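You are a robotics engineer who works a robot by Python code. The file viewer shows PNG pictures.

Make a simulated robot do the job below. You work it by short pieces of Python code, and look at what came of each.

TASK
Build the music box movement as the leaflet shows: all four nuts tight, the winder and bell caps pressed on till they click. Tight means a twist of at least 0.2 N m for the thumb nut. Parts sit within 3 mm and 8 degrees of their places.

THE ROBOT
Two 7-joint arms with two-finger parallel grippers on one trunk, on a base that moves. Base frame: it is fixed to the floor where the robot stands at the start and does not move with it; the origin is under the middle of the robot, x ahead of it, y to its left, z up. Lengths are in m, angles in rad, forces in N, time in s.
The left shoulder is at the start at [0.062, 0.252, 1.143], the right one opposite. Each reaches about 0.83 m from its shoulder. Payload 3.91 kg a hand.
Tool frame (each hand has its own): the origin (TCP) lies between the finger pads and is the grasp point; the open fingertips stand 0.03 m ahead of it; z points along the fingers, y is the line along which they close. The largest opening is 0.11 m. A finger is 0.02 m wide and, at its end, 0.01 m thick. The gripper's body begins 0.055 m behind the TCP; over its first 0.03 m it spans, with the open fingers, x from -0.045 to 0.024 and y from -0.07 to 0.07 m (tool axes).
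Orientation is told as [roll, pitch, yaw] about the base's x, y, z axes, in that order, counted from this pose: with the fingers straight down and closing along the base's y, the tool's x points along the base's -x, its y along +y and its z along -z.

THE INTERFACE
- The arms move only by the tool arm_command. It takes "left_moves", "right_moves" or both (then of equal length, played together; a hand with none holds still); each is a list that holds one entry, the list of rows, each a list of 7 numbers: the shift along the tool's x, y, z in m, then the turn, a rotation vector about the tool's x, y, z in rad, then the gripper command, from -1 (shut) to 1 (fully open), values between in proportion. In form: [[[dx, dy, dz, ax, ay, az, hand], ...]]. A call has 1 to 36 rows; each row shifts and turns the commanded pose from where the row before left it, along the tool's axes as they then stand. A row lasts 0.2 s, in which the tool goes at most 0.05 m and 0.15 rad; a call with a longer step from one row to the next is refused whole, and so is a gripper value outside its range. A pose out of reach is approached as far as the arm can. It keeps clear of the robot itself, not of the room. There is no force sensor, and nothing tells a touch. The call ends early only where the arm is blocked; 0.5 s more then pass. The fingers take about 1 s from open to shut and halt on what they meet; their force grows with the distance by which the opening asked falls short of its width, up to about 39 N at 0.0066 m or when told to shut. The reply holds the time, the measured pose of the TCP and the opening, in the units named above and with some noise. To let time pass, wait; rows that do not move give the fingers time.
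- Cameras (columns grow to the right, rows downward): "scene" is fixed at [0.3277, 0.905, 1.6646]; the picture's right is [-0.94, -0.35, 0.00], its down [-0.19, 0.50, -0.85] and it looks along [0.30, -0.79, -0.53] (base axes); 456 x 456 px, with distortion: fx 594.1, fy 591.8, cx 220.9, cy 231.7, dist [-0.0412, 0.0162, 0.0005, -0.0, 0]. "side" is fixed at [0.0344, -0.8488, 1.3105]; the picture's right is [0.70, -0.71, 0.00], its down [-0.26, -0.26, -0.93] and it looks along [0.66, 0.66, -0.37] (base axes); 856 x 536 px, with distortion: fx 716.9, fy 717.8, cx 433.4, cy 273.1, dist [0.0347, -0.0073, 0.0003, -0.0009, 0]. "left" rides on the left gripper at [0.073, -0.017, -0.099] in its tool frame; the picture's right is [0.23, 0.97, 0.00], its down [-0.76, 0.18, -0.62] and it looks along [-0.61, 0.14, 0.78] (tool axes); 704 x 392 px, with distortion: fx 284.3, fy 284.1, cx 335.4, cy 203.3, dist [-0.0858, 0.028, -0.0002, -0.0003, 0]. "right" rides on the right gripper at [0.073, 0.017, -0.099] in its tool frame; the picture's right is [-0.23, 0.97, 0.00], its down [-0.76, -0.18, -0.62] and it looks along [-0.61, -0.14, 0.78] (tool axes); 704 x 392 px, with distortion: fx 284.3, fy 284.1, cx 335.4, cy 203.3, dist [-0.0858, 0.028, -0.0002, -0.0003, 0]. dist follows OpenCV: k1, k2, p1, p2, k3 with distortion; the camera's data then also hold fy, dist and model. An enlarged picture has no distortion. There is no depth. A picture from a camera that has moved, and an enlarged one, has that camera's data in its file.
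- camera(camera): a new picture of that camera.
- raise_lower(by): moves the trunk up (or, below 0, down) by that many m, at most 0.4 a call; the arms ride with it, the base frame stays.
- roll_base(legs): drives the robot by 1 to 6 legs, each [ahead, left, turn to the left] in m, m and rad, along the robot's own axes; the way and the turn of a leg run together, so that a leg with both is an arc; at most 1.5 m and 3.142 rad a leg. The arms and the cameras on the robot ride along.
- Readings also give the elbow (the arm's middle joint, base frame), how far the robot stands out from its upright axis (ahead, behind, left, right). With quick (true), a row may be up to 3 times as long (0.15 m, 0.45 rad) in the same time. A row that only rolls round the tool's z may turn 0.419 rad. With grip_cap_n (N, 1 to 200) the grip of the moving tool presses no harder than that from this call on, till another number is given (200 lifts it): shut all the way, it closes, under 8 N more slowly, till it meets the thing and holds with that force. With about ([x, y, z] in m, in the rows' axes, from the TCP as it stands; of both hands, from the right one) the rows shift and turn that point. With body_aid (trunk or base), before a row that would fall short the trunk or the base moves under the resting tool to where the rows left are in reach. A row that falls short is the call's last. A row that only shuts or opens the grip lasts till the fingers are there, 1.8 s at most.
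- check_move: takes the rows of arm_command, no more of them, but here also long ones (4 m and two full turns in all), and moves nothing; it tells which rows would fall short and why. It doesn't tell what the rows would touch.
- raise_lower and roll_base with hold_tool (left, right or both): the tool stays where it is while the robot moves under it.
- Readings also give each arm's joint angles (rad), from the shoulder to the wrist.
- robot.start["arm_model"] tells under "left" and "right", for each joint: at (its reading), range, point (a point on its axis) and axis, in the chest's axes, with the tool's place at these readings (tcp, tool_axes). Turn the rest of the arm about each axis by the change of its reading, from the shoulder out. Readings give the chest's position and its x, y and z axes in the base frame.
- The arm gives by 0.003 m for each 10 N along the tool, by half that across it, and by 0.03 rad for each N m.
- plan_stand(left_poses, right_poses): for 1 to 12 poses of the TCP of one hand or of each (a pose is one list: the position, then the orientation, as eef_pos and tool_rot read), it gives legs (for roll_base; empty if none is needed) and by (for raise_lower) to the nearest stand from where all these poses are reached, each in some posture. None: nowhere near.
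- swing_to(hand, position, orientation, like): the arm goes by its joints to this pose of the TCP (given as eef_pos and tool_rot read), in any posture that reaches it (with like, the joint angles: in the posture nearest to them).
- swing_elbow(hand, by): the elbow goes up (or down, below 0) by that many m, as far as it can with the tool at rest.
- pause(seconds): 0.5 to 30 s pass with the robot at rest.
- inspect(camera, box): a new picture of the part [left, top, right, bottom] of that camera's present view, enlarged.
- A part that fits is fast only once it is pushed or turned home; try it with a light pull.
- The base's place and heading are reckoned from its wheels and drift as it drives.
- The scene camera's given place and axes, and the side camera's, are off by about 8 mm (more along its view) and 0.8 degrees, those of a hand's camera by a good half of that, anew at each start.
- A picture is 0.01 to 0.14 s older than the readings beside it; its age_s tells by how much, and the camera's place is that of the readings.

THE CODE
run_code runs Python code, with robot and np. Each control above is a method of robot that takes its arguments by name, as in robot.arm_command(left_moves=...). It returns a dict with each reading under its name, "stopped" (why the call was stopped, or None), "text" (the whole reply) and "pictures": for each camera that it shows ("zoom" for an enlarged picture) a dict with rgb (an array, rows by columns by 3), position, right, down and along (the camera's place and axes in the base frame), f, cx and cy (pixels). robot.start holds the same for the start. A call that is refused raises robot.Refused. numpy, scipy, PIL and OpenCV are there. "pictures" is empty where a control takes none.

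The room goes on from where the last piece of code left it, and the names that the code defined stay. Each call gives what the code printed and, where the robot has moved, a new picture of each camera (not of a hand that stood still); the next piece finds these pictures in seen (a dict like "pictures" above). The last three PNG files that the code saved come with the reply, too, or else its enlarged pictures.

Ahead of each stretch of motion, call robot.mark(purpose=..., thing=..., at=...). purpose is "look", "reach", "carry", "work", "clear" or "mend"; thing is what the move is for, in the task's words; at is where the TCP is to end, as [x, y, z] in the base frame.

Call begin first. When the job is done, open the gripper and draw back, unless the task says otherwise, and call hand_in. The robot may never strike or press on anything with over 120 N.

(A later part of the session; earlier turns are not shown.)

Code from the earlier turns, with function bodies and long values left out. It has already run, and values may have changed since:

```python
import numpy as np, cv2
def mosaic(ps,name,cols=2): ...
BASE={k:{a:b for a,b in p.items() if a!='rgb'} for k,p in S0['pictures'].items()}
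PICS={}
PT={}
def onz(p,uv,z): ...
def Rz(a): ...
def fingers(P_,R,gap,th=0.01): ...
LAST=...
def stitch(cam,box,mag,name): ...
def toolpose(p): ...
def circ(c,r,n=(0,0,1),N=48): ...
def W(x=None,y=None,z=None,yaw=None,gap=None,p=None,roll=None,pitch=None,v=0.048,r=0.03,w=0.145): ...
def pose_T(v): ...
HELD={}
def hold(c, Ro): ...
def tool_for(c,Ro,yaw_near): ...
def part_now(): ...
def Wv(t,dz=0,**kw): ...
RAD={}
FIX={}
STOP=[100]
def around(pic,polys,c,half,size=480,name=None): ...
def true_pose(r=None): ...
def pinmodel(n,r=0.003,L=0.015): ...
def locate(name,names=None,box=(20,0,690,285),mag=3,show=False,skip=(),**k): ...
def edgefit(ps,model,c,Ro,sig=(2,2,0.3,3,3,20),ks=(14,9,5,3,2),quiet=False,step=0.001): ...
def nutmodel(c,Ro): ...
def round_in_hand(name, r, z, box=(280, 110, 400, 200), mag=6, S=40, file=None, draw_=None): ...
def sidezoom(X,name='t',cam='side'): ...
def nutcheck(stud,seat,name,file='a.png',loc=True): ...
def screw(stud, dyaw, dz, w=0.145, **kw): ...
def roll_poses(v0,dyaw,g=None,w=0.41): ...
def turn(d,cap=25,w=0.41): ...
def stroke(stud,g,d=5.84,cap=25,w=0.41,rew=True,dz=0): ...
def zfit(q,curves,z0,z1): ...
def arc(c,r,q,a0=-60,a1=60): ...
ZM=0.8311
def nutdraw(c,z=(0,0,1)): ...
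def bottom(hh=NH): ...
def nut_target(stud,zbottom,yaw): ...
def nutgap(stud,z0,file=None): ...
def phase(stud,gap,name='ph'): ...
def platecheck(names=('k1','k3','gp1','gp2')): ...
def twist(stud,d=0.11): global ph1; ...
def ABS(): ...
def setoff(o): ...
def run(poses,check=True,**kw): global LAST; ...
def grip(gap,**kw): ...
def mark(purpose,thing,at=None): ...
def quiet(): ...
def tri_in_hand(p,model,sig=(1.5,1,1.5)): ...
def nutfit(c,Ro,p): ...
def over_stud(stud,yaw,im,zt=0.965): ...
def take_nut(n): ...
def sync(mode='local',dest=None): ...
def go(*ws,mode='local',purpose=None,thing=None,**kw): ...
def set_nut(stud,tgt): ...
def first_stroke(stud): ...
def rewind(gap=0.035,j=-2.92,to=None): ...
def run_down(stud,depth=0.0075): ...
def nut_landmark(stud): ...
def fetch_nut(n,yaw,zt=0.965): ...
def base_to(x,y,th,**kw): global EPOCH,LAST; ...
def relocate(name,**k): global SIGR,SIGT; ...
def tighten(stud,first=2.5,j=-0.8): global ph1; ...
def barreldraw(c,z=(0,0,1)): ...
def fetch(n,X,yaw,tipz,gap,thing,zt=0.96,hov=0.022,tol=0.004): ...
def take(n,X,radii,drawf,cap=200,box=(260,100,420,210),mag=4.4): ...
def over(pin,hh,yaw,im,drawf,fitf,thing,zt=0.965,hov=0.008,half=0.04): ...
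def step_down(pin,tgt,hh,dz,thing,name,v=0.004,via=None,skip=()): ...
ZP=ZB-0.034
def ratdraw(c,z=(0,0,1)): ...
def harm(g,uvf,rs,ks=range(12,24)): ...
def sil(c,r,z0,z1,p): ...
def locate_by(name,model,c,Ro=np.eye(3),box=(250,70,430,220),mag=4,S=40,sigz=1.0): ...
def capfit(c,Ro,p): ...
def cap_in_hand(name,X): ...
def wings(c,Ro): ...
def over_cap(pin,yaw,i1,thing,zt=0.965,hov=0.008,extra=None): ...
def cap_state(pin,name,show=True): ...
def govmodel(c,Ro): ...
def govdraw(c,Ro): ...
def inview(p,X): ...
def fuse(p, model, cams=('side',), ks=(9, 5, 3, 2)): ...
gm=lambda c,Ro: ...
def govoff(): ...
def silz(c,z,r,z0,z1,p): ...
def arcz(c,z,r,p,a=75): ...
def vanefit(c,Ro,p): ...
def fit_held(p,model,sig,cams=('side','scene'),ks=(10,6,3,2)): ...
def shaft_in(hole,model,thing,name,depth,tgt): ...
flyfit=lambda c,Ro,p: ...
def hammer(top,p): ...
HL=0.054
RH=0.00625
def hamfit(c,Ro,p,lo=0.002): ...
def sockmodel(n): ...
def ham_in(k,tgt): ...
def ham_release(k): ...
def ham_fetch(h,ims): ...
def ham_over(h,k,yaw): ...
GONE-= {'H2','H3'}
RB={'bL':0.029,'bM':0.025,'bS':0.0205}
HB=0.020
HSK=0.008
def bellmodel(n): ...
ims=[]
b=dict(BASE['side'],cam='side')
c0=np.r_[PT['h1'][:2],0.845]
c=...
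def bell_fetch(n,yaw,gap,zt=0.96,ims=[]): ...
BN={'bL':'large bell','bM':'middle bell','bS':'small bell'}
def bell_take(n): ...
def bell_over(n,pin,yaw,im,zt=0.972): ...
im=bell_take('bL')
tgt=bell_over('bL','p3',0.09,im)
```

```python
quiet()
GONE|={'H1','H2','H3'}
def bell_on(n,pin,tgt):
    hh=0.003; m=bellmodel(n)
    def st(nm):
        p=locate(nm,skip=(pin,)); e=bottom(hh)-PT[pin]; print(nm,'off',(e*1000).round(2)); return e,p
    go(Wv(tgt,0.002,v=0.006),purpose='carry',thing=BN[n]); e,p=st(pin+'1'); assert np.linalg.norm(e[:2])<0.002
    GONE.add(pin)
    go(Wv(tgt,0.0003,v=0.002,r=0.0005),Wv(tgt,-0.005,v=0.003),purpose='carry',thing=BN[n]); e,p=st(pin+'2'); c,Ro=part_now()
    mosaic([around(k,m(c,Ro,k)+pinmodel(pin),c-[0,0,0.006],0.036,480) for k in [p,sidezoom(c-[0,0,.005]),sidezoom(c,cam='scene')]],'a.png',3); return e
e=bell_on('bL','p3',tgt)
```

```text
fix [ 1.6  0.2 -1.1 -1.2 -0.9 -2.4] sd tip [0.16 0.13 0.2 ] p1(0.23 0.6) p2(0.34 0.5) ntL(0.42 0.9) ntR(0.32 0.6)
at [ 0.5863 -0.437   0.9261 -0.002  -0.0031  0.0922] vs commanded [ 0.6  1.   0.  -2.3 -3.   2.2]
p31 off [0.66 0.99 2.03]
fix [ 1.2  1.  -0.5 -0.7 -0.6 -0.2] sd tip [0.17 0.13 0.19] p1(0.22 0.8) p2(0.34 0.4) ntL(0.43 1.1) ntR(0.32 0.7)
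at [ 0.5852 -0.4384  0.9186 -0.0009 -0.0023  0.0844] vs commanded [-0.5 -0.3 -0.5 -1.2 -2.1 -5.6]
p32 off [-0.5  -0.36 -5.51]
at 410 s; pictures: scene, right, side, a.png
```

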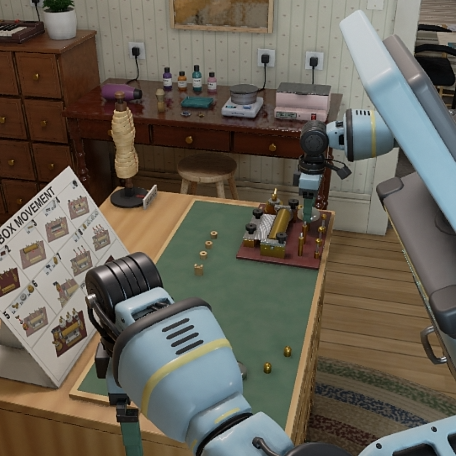

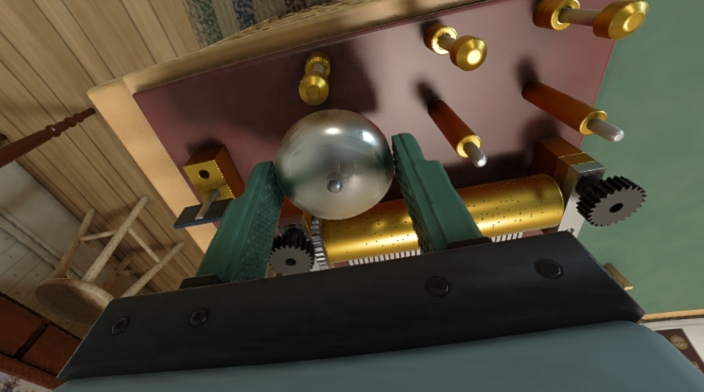

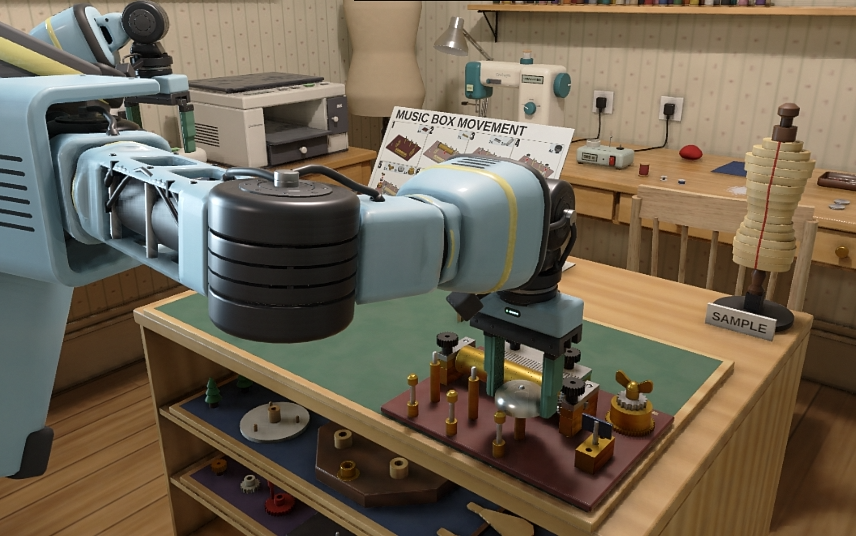

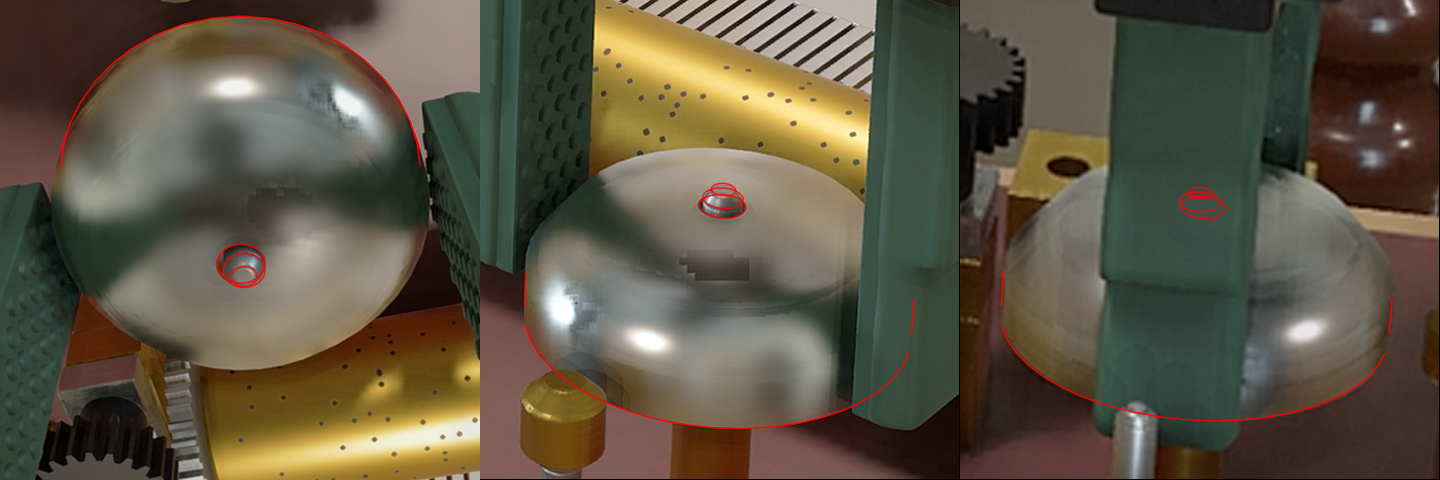

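```python
quiet()
def bell_home(n,pin,tgt,dz=-0.015):
    hh=0.003; m=bellmodel(n)
    go(Wv(tgt,dz,v=0.004),purpose='carry',thing=BN[n]); p=locate(pin+'3'); print('off',((bottom(hh)-PT[pin])*1000).round(2)); c,Ro=part_now()
    mark('clear',BN[n],true_pose()[:3]); grip(2*RB[n]+0.007,grip_cap_n=200)
    p=locate(pin+'4'); Q=[sidezoom(c-[0,0,.008]),sidezoom(c,cam='scene')]
    c2,R2=edgefit([p]+Q,m,np.r_[PT[pin][:2],c[2]],np.eye(3),sig=(.5,.5,2,30,30,.01),ks=(10,6,3,2),step=0.0007); print('bell top',c2.round(4),'vs pin',((c2-PT[pin])*1000).round(2),'tilt',(R2[:,2]*1000).round(0))
    BELL[n]=(c2,R2); GONE.discard(pin)
    return [around(k,m(c2,R2,k)+pinmodel(pin),c2-[0,0,0.006],0.036,480) for k in [p]+Q]
BELL={}
ims=bell_home('bL','p3',tgt); mosaic(ims,'a.png',3)
```

```text
fix [ 0.3 -0.4 -0.8 -1.3  0.1 -0.1] sd tip [0.44 0.35 0.57] p1(0.21 0.1) p2(0.35 0.1)
at [ 0.5858 -0.4388  0.9095 -0.0004  0.0006  0.085 ] vs commanded [ 0.1 -0.8  0.4 -0.7  0.7 -5. ]
off [  0.08  -0.82 -14.59]
gap 0.0656
fix [ 0.1 -0.3 -0.9 -1.4  0.3  0.2] sd tip [0.44 0.35 0.58] p1(0.21 0.1) p2(0.35 0.1)
at [ 0.5859 -0.4387  0.9095 -0.0044  0.0068  0.093 ] vs commanded [ 0.2 -0.7  0.4 -4.7  7.   3. ]
edgefit d [-0.06 -0.8  -0.55 -9.75 -0.82  0.  ] n 322 med 0.25
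bell top [ 0.5864 -0.4389  0.8969] vs pin [ -0.06  -0.8  -12.14] tilt [  -1.   10. 1000.]
at 412 s; pictures: scene, right, side, a.png
```

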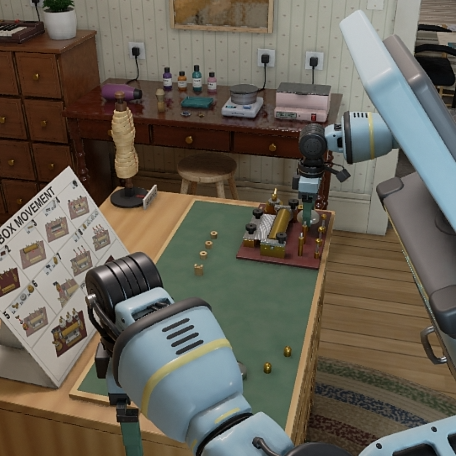

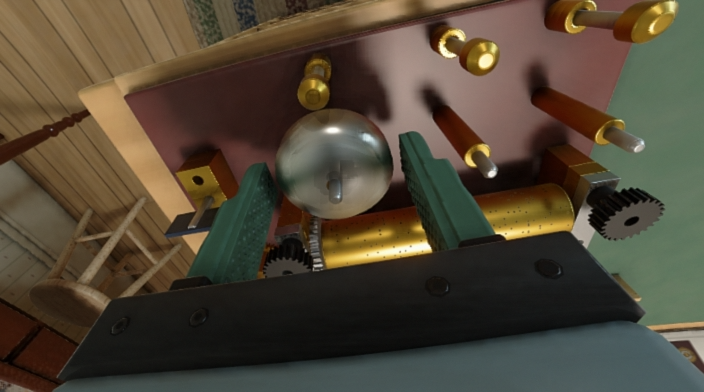

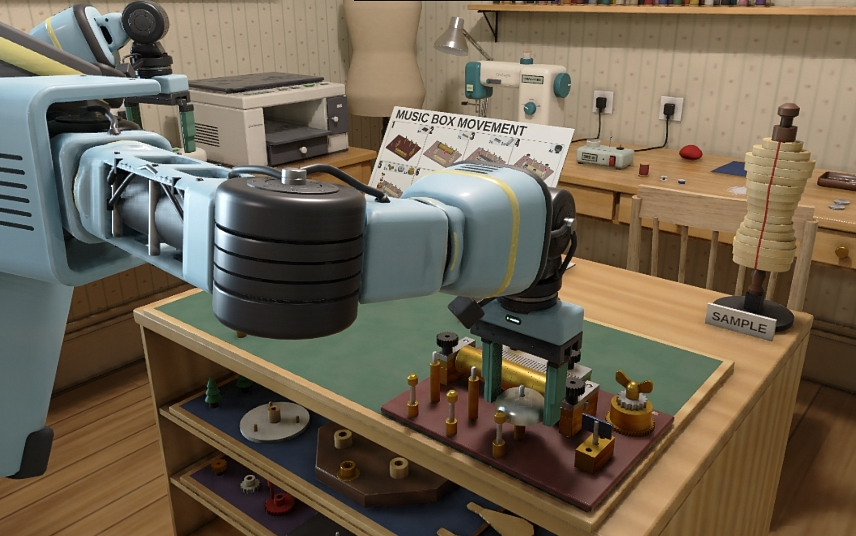

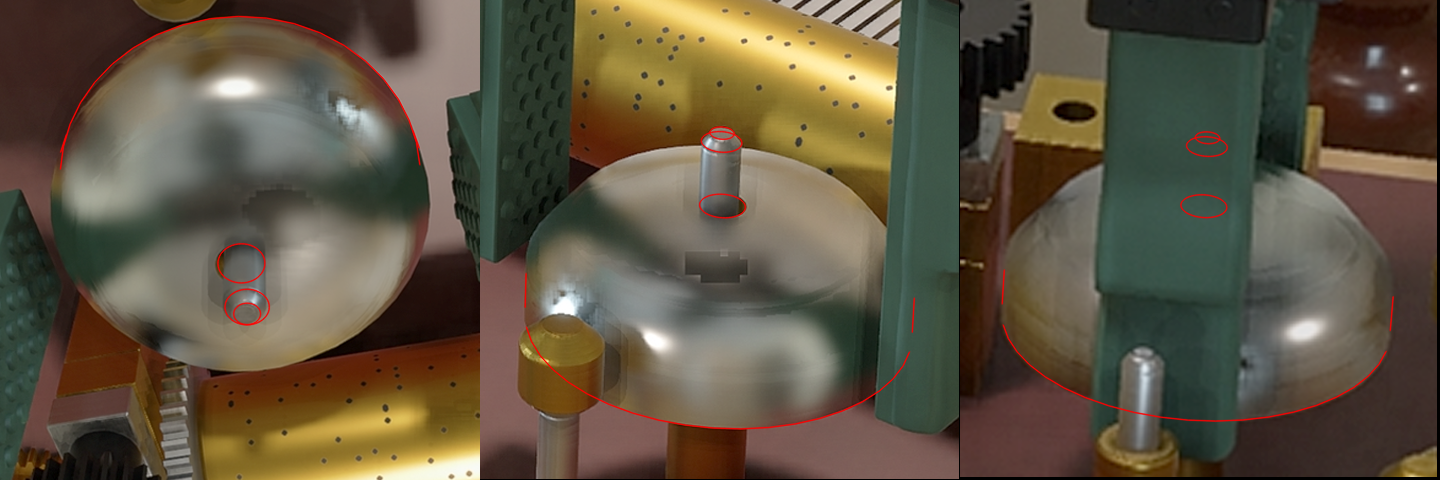

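```python
quiet()
def bell_fetch(n,yaw,gap,zt=0.965):
    z=ZM+0.0022+0.03; X=PT[n]; m=bellmodel(n)
    go(W(z=zt,r=0.025),W(p=X,z=zt-0.015,yaw=yaw,roll=0,pitch=0,gap=gap,r=0.05),W(z=z+0.024,v=0.03),mode='mean',purpose='reach',thing=BN[n])
    pa=locate_by(n+'a',m,X,box=(255,55,425,200),mag=4,S=45); ia=around(pa,m(X,np.eye(3),pa),X-[0,0,0.008],0.036,400)
    assert np.linalg.norm(true_pose()[:2]-X[:2])<0.006
    go(W(p=X,z=z,yaw=yaw,roll=0,pitch=0,v=0.015),purpose='reach',thing=BN[n])
    p=locate_by(n+'b',m,X,box=(240,85,440,235),mag=3.5,S=30)
    P_,R=pose_T(true_pose()); Q=[sidezoom(X-[0,0,0.01]),sidezoom(X-[0,0,0.01],cam='scene')]
    mosaic([ia]+[around(k,m(X,np.eye(3),k)+fingers(P_,R,gap),X-[0,0,0.005],0.05,400) for k in [p]+Q],'a.png',4); print(LAST['right_joint angles'])
bell_fetch('bM',0.93,0.064)
```

```text
by part: fix [1.7 1.2 1. ] score 0.16 vs commanded [ 2.6  1.8 -0.1 -2.2  8.6 -5.5]
by part: fix [ 0.2 -0.3  1.2] score 0.2 vs commanded [-2.7 -2.1 -0.3  2.1 -3.4  0.8]
[1.84, 0.618, -1.632, 1.984, 1.358, -1.471, 0.798]
at 416 s; pictures: scene, right, side, a.png
```

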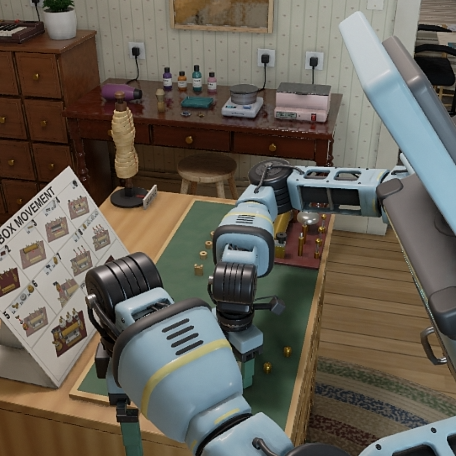

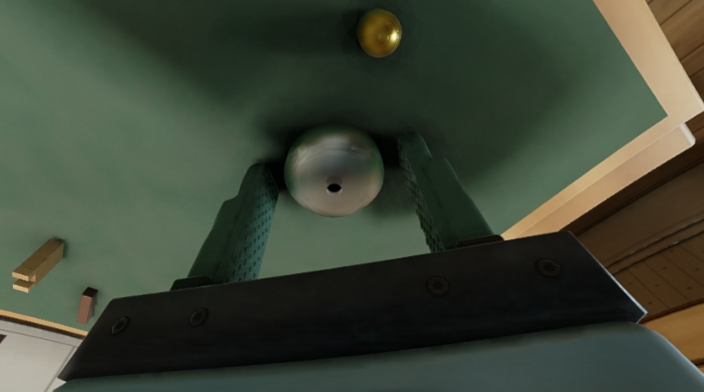

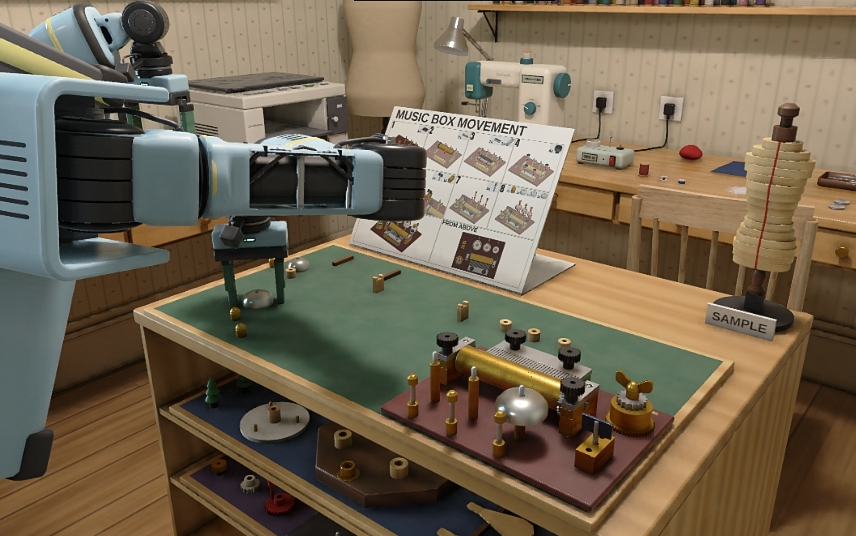

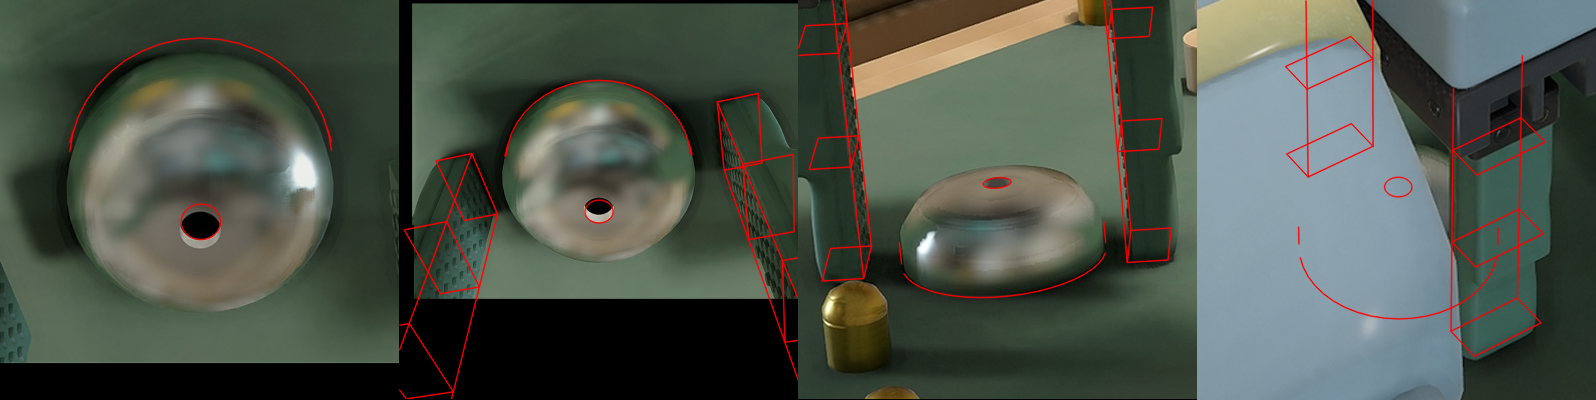

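```python
quiet()
def bellmodel(n):
    def m(c,Ro,p):
        z=Ro[:,2]*np.sign(Ro[2,2]); b=c-z*HB
        L=[circ(c,0.0034,z),arcz(b,z,RB[n],p,80)]+silz(b,z,RB[n],0.001,HSK-0.001,p)
        if p.get('cam','right')=='right':
            u=c-z*0.003; L.append(2*u-arcz(u,z,0.0034,p,60))
        return L
    return m
def bell_take(n):
    grip(0.0,grip_cap_n=25); hold(PT[n],Rz(true_pose()[5])); GONE.add(n); HELD['R']=np.diag([-1.,1,-1]); HELD['p'][1]=0
    assert abs(LAST['right_finger_gap']-2*RB[n])<0.004
    p=stitch('right',[240,85,440,235],3.5,'t'); p['stop']=STOP[0]=STOP[0]+1; FIX[p['stop']]=np.zeros(6)
    P_,R=toolpose(p); c=P_+R@HELD['p']; m=bellmodel(n)
    c,_=edgefit(p,m,c,np.eye(3),sig=(2,2,0.2,.01,.01,.01),ks=(6,4,2),step=0.0006); HELD['p']=R.T@(c-P_); print('in hand',(HELD['p']*1000).round(2))
    return around(p,m(c,np.eye(3),p),c-[0,0,0.008],0.034,400)
go(W(p=PT['bM'][:2],gap=0.058),purpose='reach',thing=BN['bM'])
locate_by('bMc',bellmodel('bM'),PT['bM'],box=(240,85,440,235),mag=3.5,S=30)
im=bell_take('bM'); tgt=bell_over('bM','p2',0.93,im); print(tgt)
```

```text
by part: fix [-0.1 -0.8  1. ] score 0.25 vs commanded [-0.8 -0.9  0.4  0.2  1.4 -0.1]
gap 0.0493
held at [-1.1 -0.1 12.5]
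edgefit d [-0.43 -0.72 -0.04 -0.   -0.   -0.  ] n 110 med 0.56
in hand [-0.27 -0.09 12.51]
fix [1.5 1.3 0.3 2.1 0.2 0.4] sd tip [0.42 0.33 0.63] uR(0.37 0.6) p3- ntR(0.25 0.4) ncR(0.38 0.2)
at [ 0.5812 -0.3751  0.934   0.      0.0042  0.9326] vs commanded [ 0.5 -1.5  1.4  0.   4.2  2.6]
edgefit d [-0.76 -1.37  0.86 15.61 -4.54 -0.  ] n 382 med 0.5
in hand [ 1.29 -0.29 11.65] axis [  -2.  -12. 1000.]
off [-0.3  -2.92 10.22] q [2.004, 2.025, -1.634, 2.077, 1.536, -1.499, -0.532]
[ 0.5815 -0.372   0.9238 -0.0057  0.0152  0.9299]
at 421 s; pictures: scene, right, side, a.png
```

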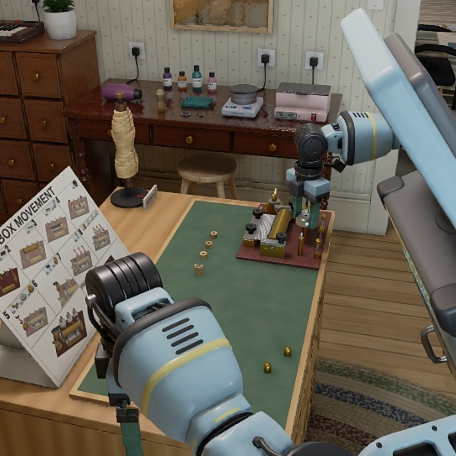

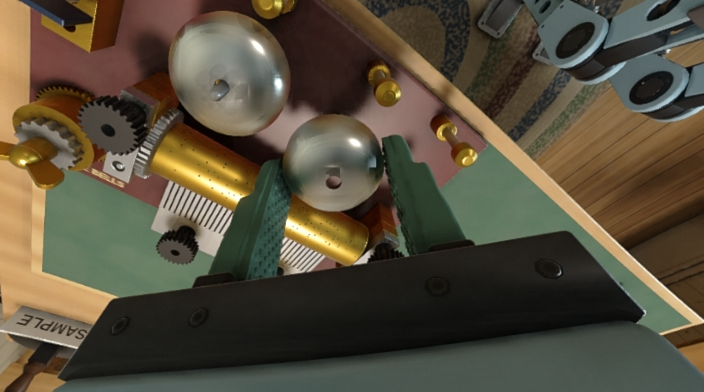

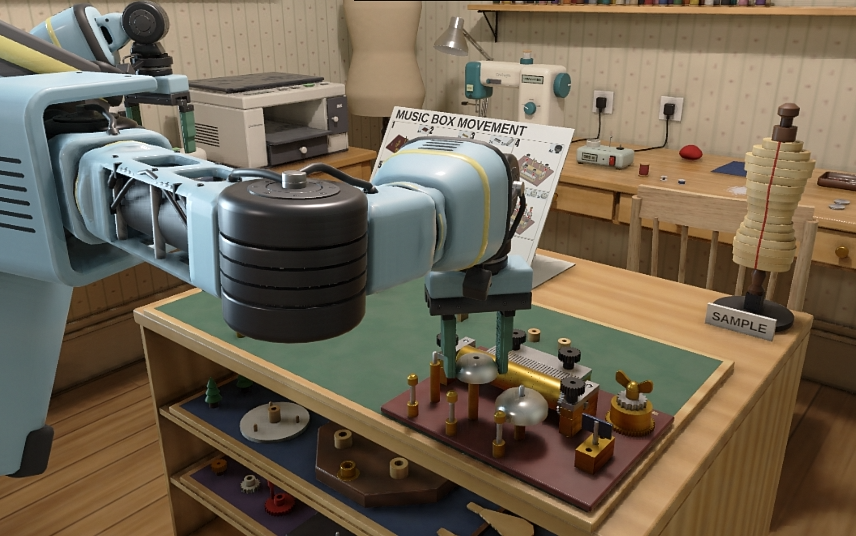

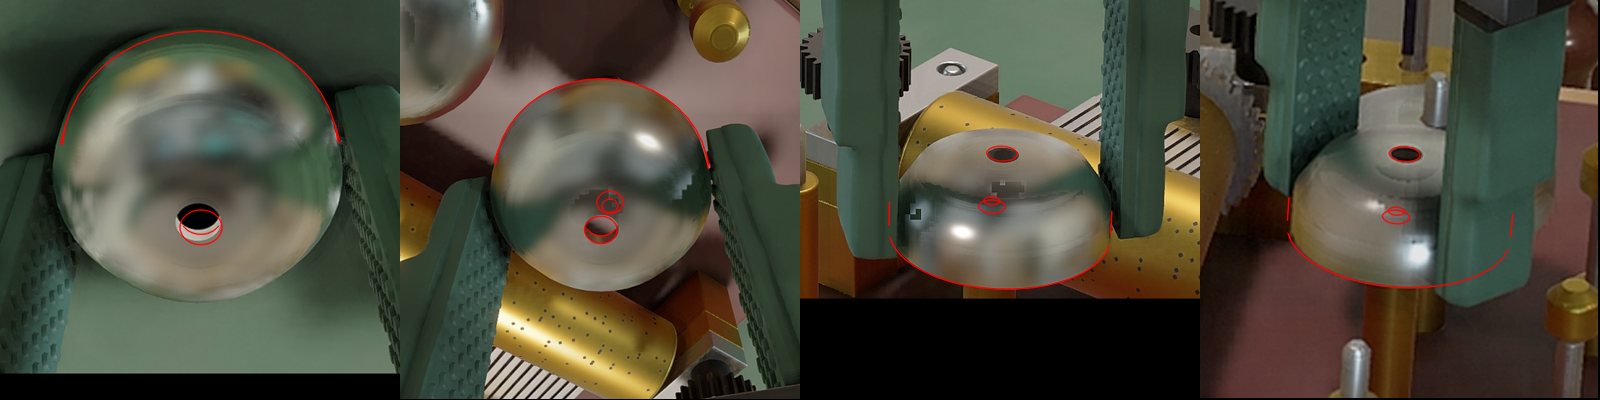

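```python
quiet()
for h in ('H1','H2','H3'):
    c=PT[h]; Q=[sidezoom(c),sidezoom(c,cam='scene')]
    m=lambda c,Ro,p:[circ(c,0.0028)]+silz(c,np.array([0,0,1.]),RH,-0.011,-0.0045,p)
    if h!='H3': PT[h],_=edgefit(Q,m,np.r_[c[:2],ZP+HL],np.eye(3),sig=(1,1,.1,.01,.01,.01),ks=(4,3,2),step=0.0005); GONE.discard(h)
def bell_on(n,pin,tgt):
    hh=0.003; m=bellmodel(n)
    def st(nm):
        p=locate(nm,skip=(pin,)); Q=fuse(p,m,cams=('side','scene')); e=bottom(hh)-PT[pin]; print(nm,'off',(e*1000).round(2)); return e,p,Q
    go(Wv(tgt,0.002,v=0.006),purpose='carry',thing=BN[n]); e,p,Q=st(pin+'1'); assert np.linalg.norm(e[:2])<0.002
    GONE.add(pin)
    go(Wv(tgt,0.0003,v=0.002,r=0.0005),Wv(tgt,-0.005,v=0.003),purpose='carry',thing=BN[n]); e,p,Q=st(pin+'2'); c,Ro=part_now()
    mosaic([around(k,m(c,Ro,k)+pinmodel(pin),c-[0,0,0.006],0.036,480) for k in [p]+Q],'a.png',3); return e
e=bell_on('bM','p2',tgt)
```

```text
edgefit d [ 0.24  0.08 -0.02 -0.   -0.   -0.  ] n 127 med 0.45
edgefit d [ 0.06  0.34 -0.02 -0.    0.   -0.  ] n 143 med 0.49
fix [ 1.5 -0.5  0.5  2.6  1.5  2.4] sd tip [0.1  0.11 0.18] uR(0.35 0.8) p3- ntR(0.25 0.6) ncR(0.38 0.2) H2(0.20 0.9) H1(0.22 0.9)
at [ 0.5817 -0.3723  0.9251  0.0002  0.0135  0.9343] vs commanded [ 0.2 -0.3 -0.6  5.8 -1.7  4.4]
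  fused: moved [-0.07  0.02  0.11] res 1.9
p21 off [ 0.07 -0.17  1.46]
fix [ 0.9 -0.1  1.5  3.5  1.6  2.5] sd tip [0.1  0.11 0.18] uR(0.35 0.8) p3- ntR(0.26 0.6) ncR(0.37 0.2) H2(0.20 1.0) H1(0.22 1.2)
at [ 0.5819 -0.3715  0.9187 -0.0063  0.0157  0.927 ] vs commanded [ 0.4  0.6 -0.1 -0.6  0.5 -2.9]
  fused: moved [-0.04  0.01  0.08] res 1.4
p22 off [ 0.36  0.57 -5.01]
at 423 s; pictures: scene, right, side, a.png
```

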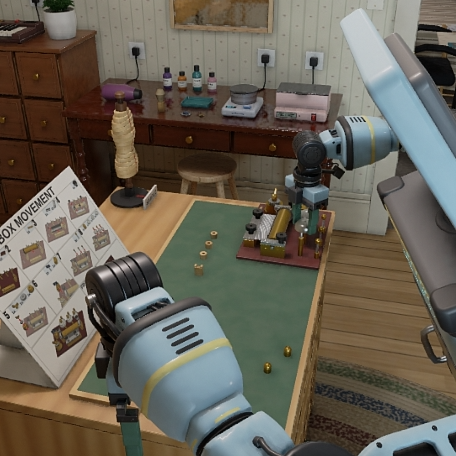

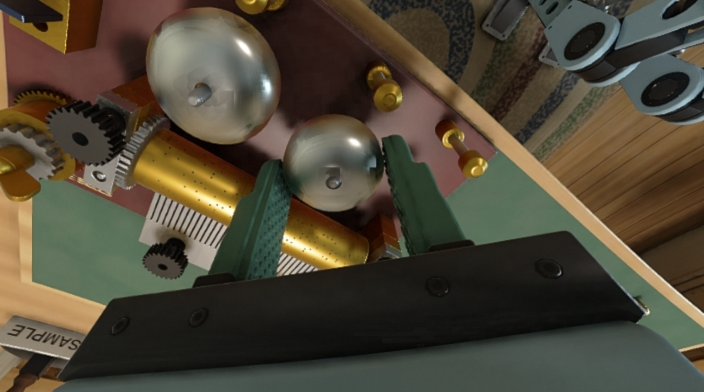

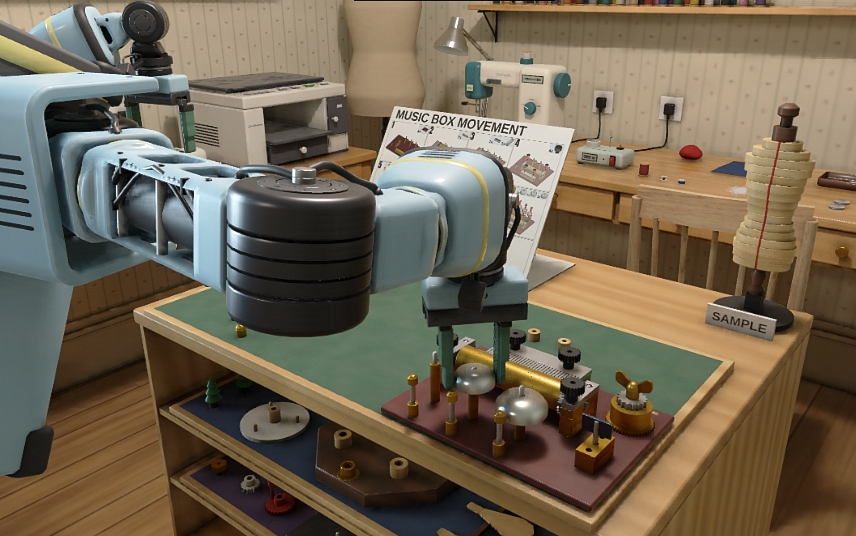

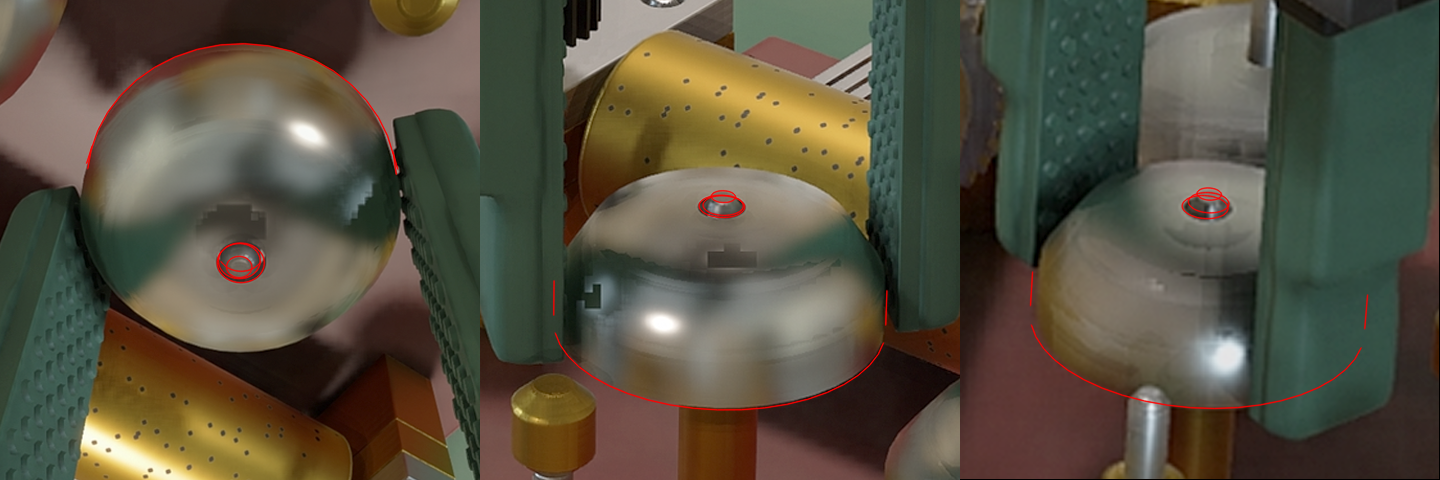

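```python
quiet()
ims=bell_home('bM','p2',tgt); mosaic(ims,'a.png',3)
```

```text
fix [ 0.3 -0.3  1.3 -0.7 -0.4  0.7] sd tip [0.13 0.07 0.15] uR(0.33 1.1) p3(0.18 1.1) ntR(0.26 0.2) ncR(0.38 0.3) H2(0.20 2.5) H1(0.21 1.4)
at [ 0.5811 -0.3714  0.9085 -0.0091  0.0176  0.9259] vs commanded [-0.4  0.7 -0.3 -3.4  2.4 -4.1]
off [ -0.43   0.61 -15.27]
gap 0.0569
fix [ 0.3 -0.3  1.4 -0.5 -0.1  0.8] sd tip [0.1  0.07 0.13] uR(0.34 1.0) p3(0.18 1.3) ntR(0.26 0.3) ncR(0.38 0.4) H2(0.20 2.0) H1(0.21 1.0)
at [ 0.5809 -0.3714  0.9085 -0.0083  0.0178  0.926 ] vs commanded [-0.6  0.7 -0.3 -2.7  2.5 -4. ]
edgefit d [-0.54  0.44  0.32 19.89 -4.68 -0.  ] n 303 med 0.54
bell top [ 0.5804 -0.373   0.8972] vs pin [ -0.54   0.44 -11.95] tilt [  -5.  -20. 1000.]
at 425 s; pictures: scene, right, side, a.png
```

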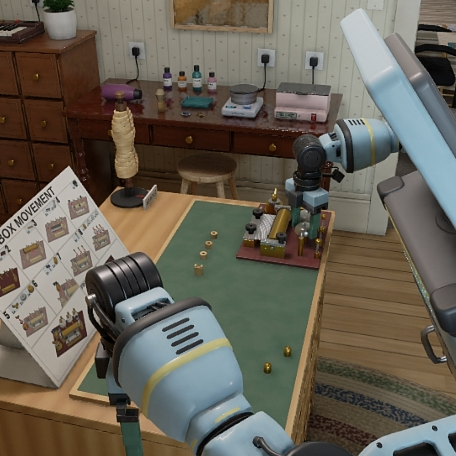

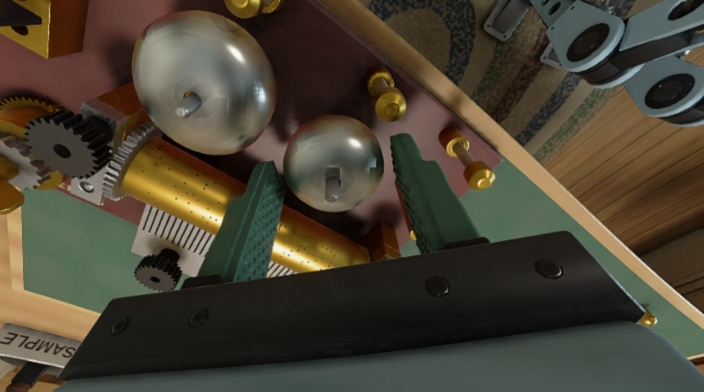

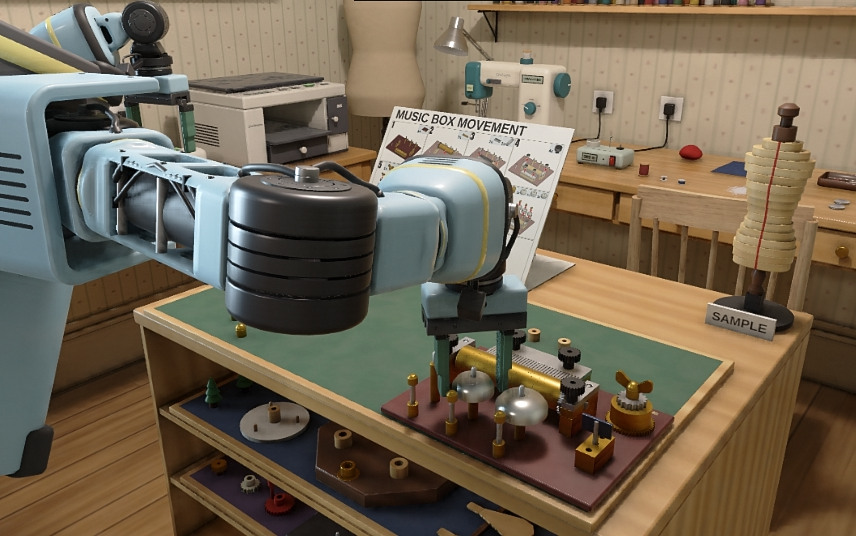

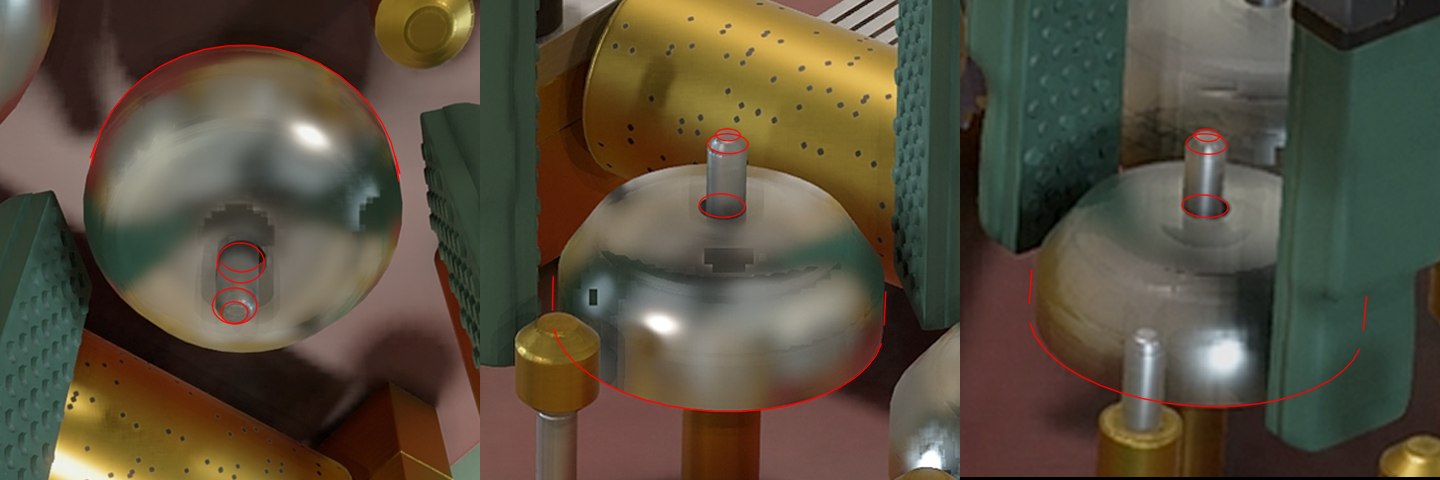

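```python
quiet()
RB.update(bM=0.0245,bS=0.0202)
bell_fetch('bS',1.33,0.054)
```

```text
by part: fix [-0.1  0.3  1. ] score 0.23 vs commanded [ 0.7 -0.8  0.5  2.   7.   0.2]
by part: fix [ 0.1 -0.1  1.2] score 0.23 vs commanded [-1.2 -0.2 -0.5 -0.  -1.3  0.4]
[1.876, 0.297, -1.604, 1.215, 1.463, -1.447, -0.054]
at 430 s; pictures: scene, right, side, a.png
```

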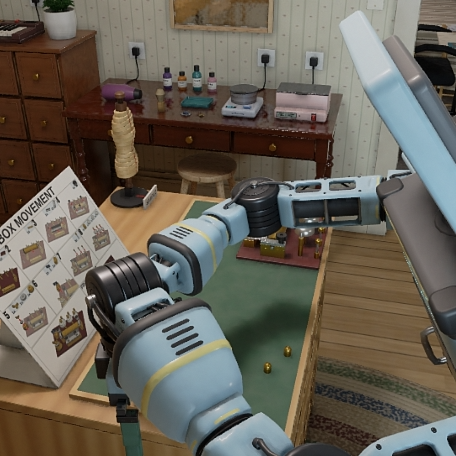

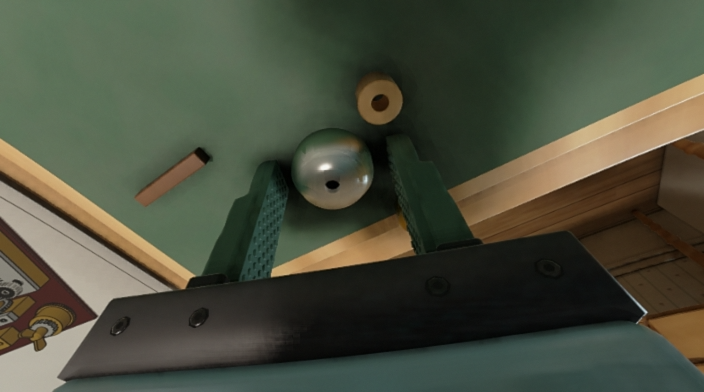

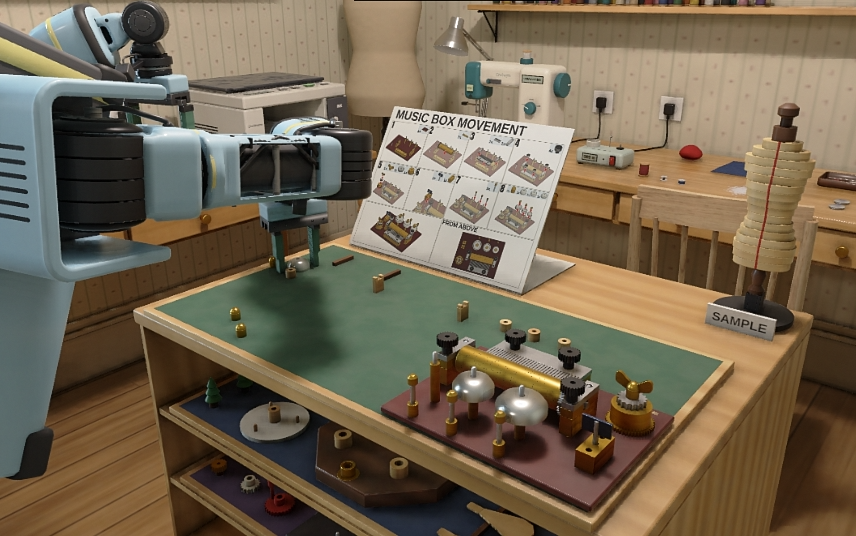

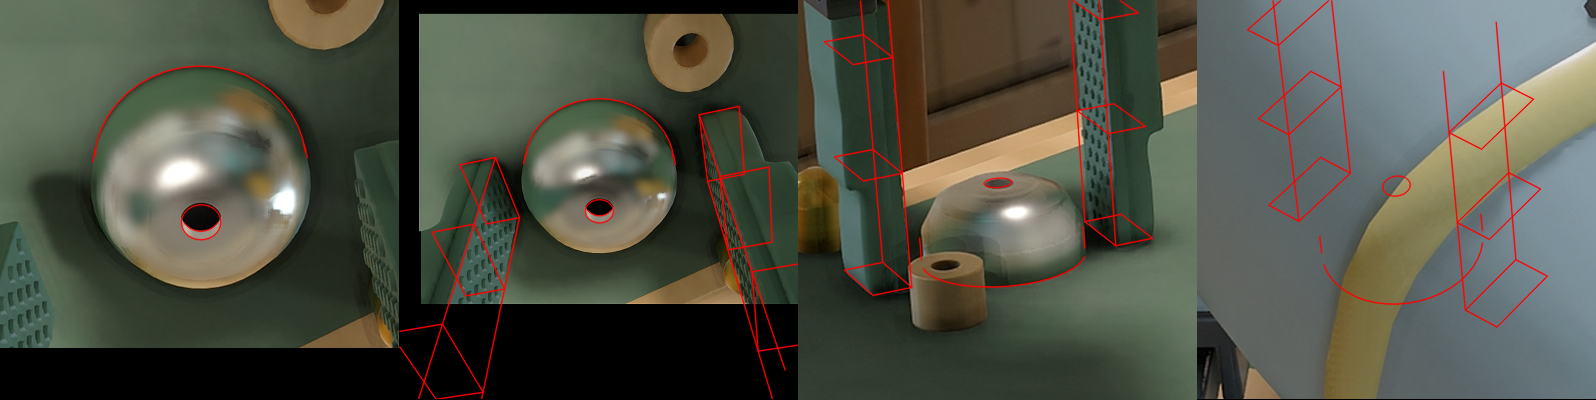

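```python
quiet()
im=bell_take('bS'); tgt=bell_over('bS','p1',0.96,im); print(tgt)
```

```text
gap 0.0372
held at [-0.5 -1.2 11.3]
edgefit d [ 0.27  0.36 -0.06  0.   -0.    0.  ] n 153 med 0.39
in hand [-0.94 -0.17 11.39]
fix [ 0.6 -0.6 -0.1 -0.1  1.   1. ] sd tip [0.12 0.14 0.28] p2- ntL(0.48 0.8) ncL(0.36 0.1) ncR(0.35 0.1) H2- st3(0.49 0.4) H1(0.18 0.4)
at [ 0.576  -0.3172  0.9316 -0.002   0.0058  0.9553] vs commanded [ 0.7 -0.8  0.1 -2.   5.8 -4.7]
edgefit d [-0.33 -0.27  0.6   9.34 -3.18  0.  ] n 392 med 0.26
in hand [-0.52 -0.07 10.8 ] axis [  -1.   -3. 1000.]
off [ 0.35 -1.17  8.65] q [1.991, 1.962, -1.642, 2.222, 1.515, -1.491, -0.346]
[ 0.5756 -0.316   0.9229 -0.0028  0.0095  0.96  ]
at 435 s; pictures: scene, right, side, a.png
```

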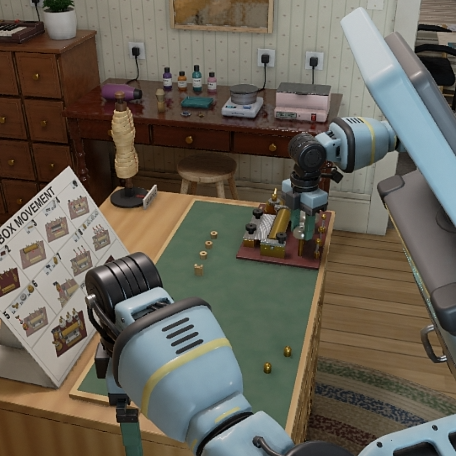

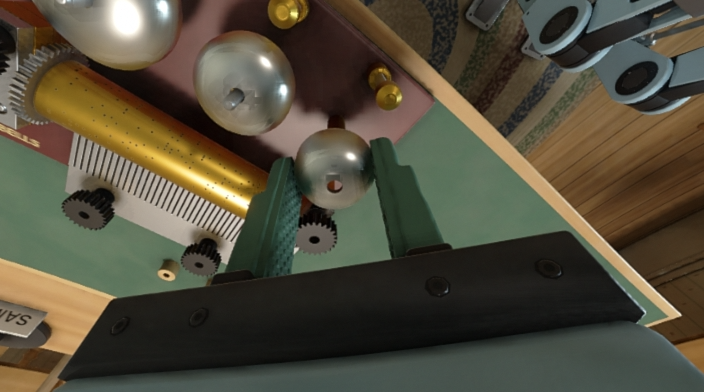

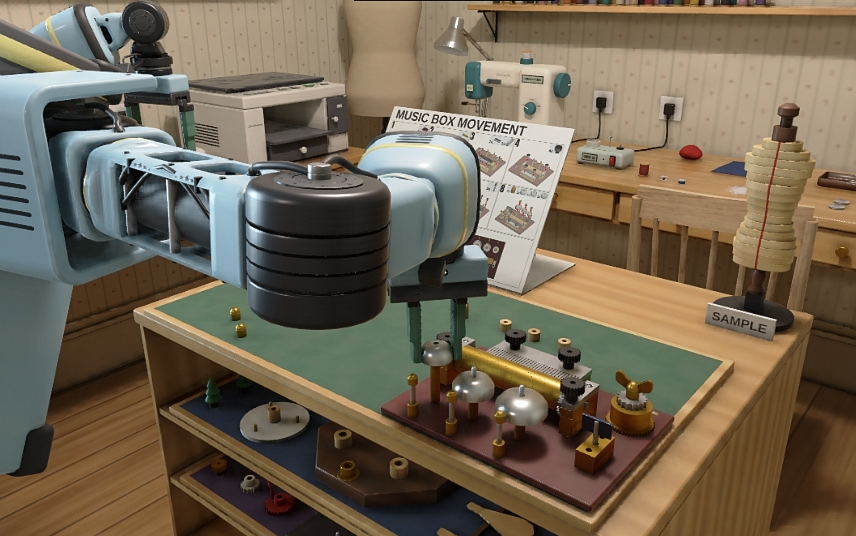

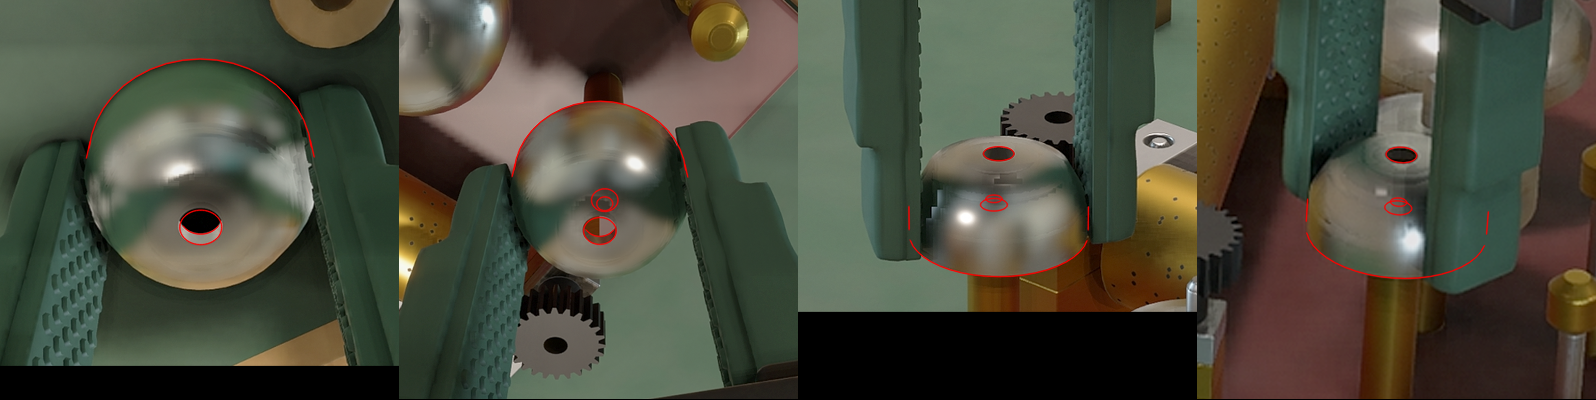

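```python
quiet()
e=bell_on('bS','p1',tgt)
if e[2]<-0.0038 and np.linalg.norm(e[:2])<0.0015:
    ims=bell_home('bS','p1',tgt); mosaic(ims,'b.png',3)
```

```text
fix [ 0.1  0.5  0.7 -0.4 -0.7  1.8] sd tip [0.12 0.13 0.27] p2- ntL(0.47 0.7) ncL(0.36 0.3) ncR(0.35 0.2) H2- st3(0.48 0.4) H1(0.19 0.3)
at [ 0.5757 -0.3157  0.9241 -0.0028  0.0045  0.9554] vs commanded [ 0.   0.3 -0.8 -0.  -4.9 -4.6]
  fused: moved [ 0.02  0.09 -0.3 ] res 0.9
p11 off [0.11 0.46 0.87]
fix [ 1.  -0.   1.4 -0.4 -1.7 -0.8] sd tip [0.13 0.17 0.34] p2- ntL(0.47 0.6) ncR(0.35 0.2) H2- H1(0.20 0.3)
at [ 0.5758 -0.3159  0.9186  0.0018  0.0121  0.9633] vs commanded [0.2 0.1 0.7 4.6 2.7 3.3]
  fused: moved [ 0.01  0.06 -0.18] res 0.7
p12 off [ 0.13  0.14 -4.53]
fix [ 1.3  0.   0.1 -0.  -1.1  0.4] sd tip [0.16 0.21 0.53] p2- ncR(0.34 0.0) H2- H1(0.19 0.0)
at [ 0.5765 -0.316   0.9092  0.0028  0.012   0.9644] vs commanded [ 0.8 -0.   1.3  5.6  2.5  4.4]
off [  0.75  -0.02 -13.68]
gap 0.0471
fix [ 1.   1.   0.2  0.7 -0.9  0.9] sd tip [0.17 0.2  0.54] p2- ncR(0.34 0.0) H2- H1(0.20 0.0)
at [ 0.5764 -0.3161  0.9079 -0.0029  0.0149  0.9572] vs commanded [ 0.8 -0.1 -0.1 -0.1  5.5 -2.7]
edgefit d [  0.52  -0.21  -1.35   9.41 -22.11  -0.  ] n 344 med 0.28
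bell top [ 0.5765 -0.3159  0.8971] vs pin [  0.52  -0.21 -12.04] tilt [ -22.   -9. 1000.]
at 438 s; pictures: scene, right, side, a.png, b.png
```

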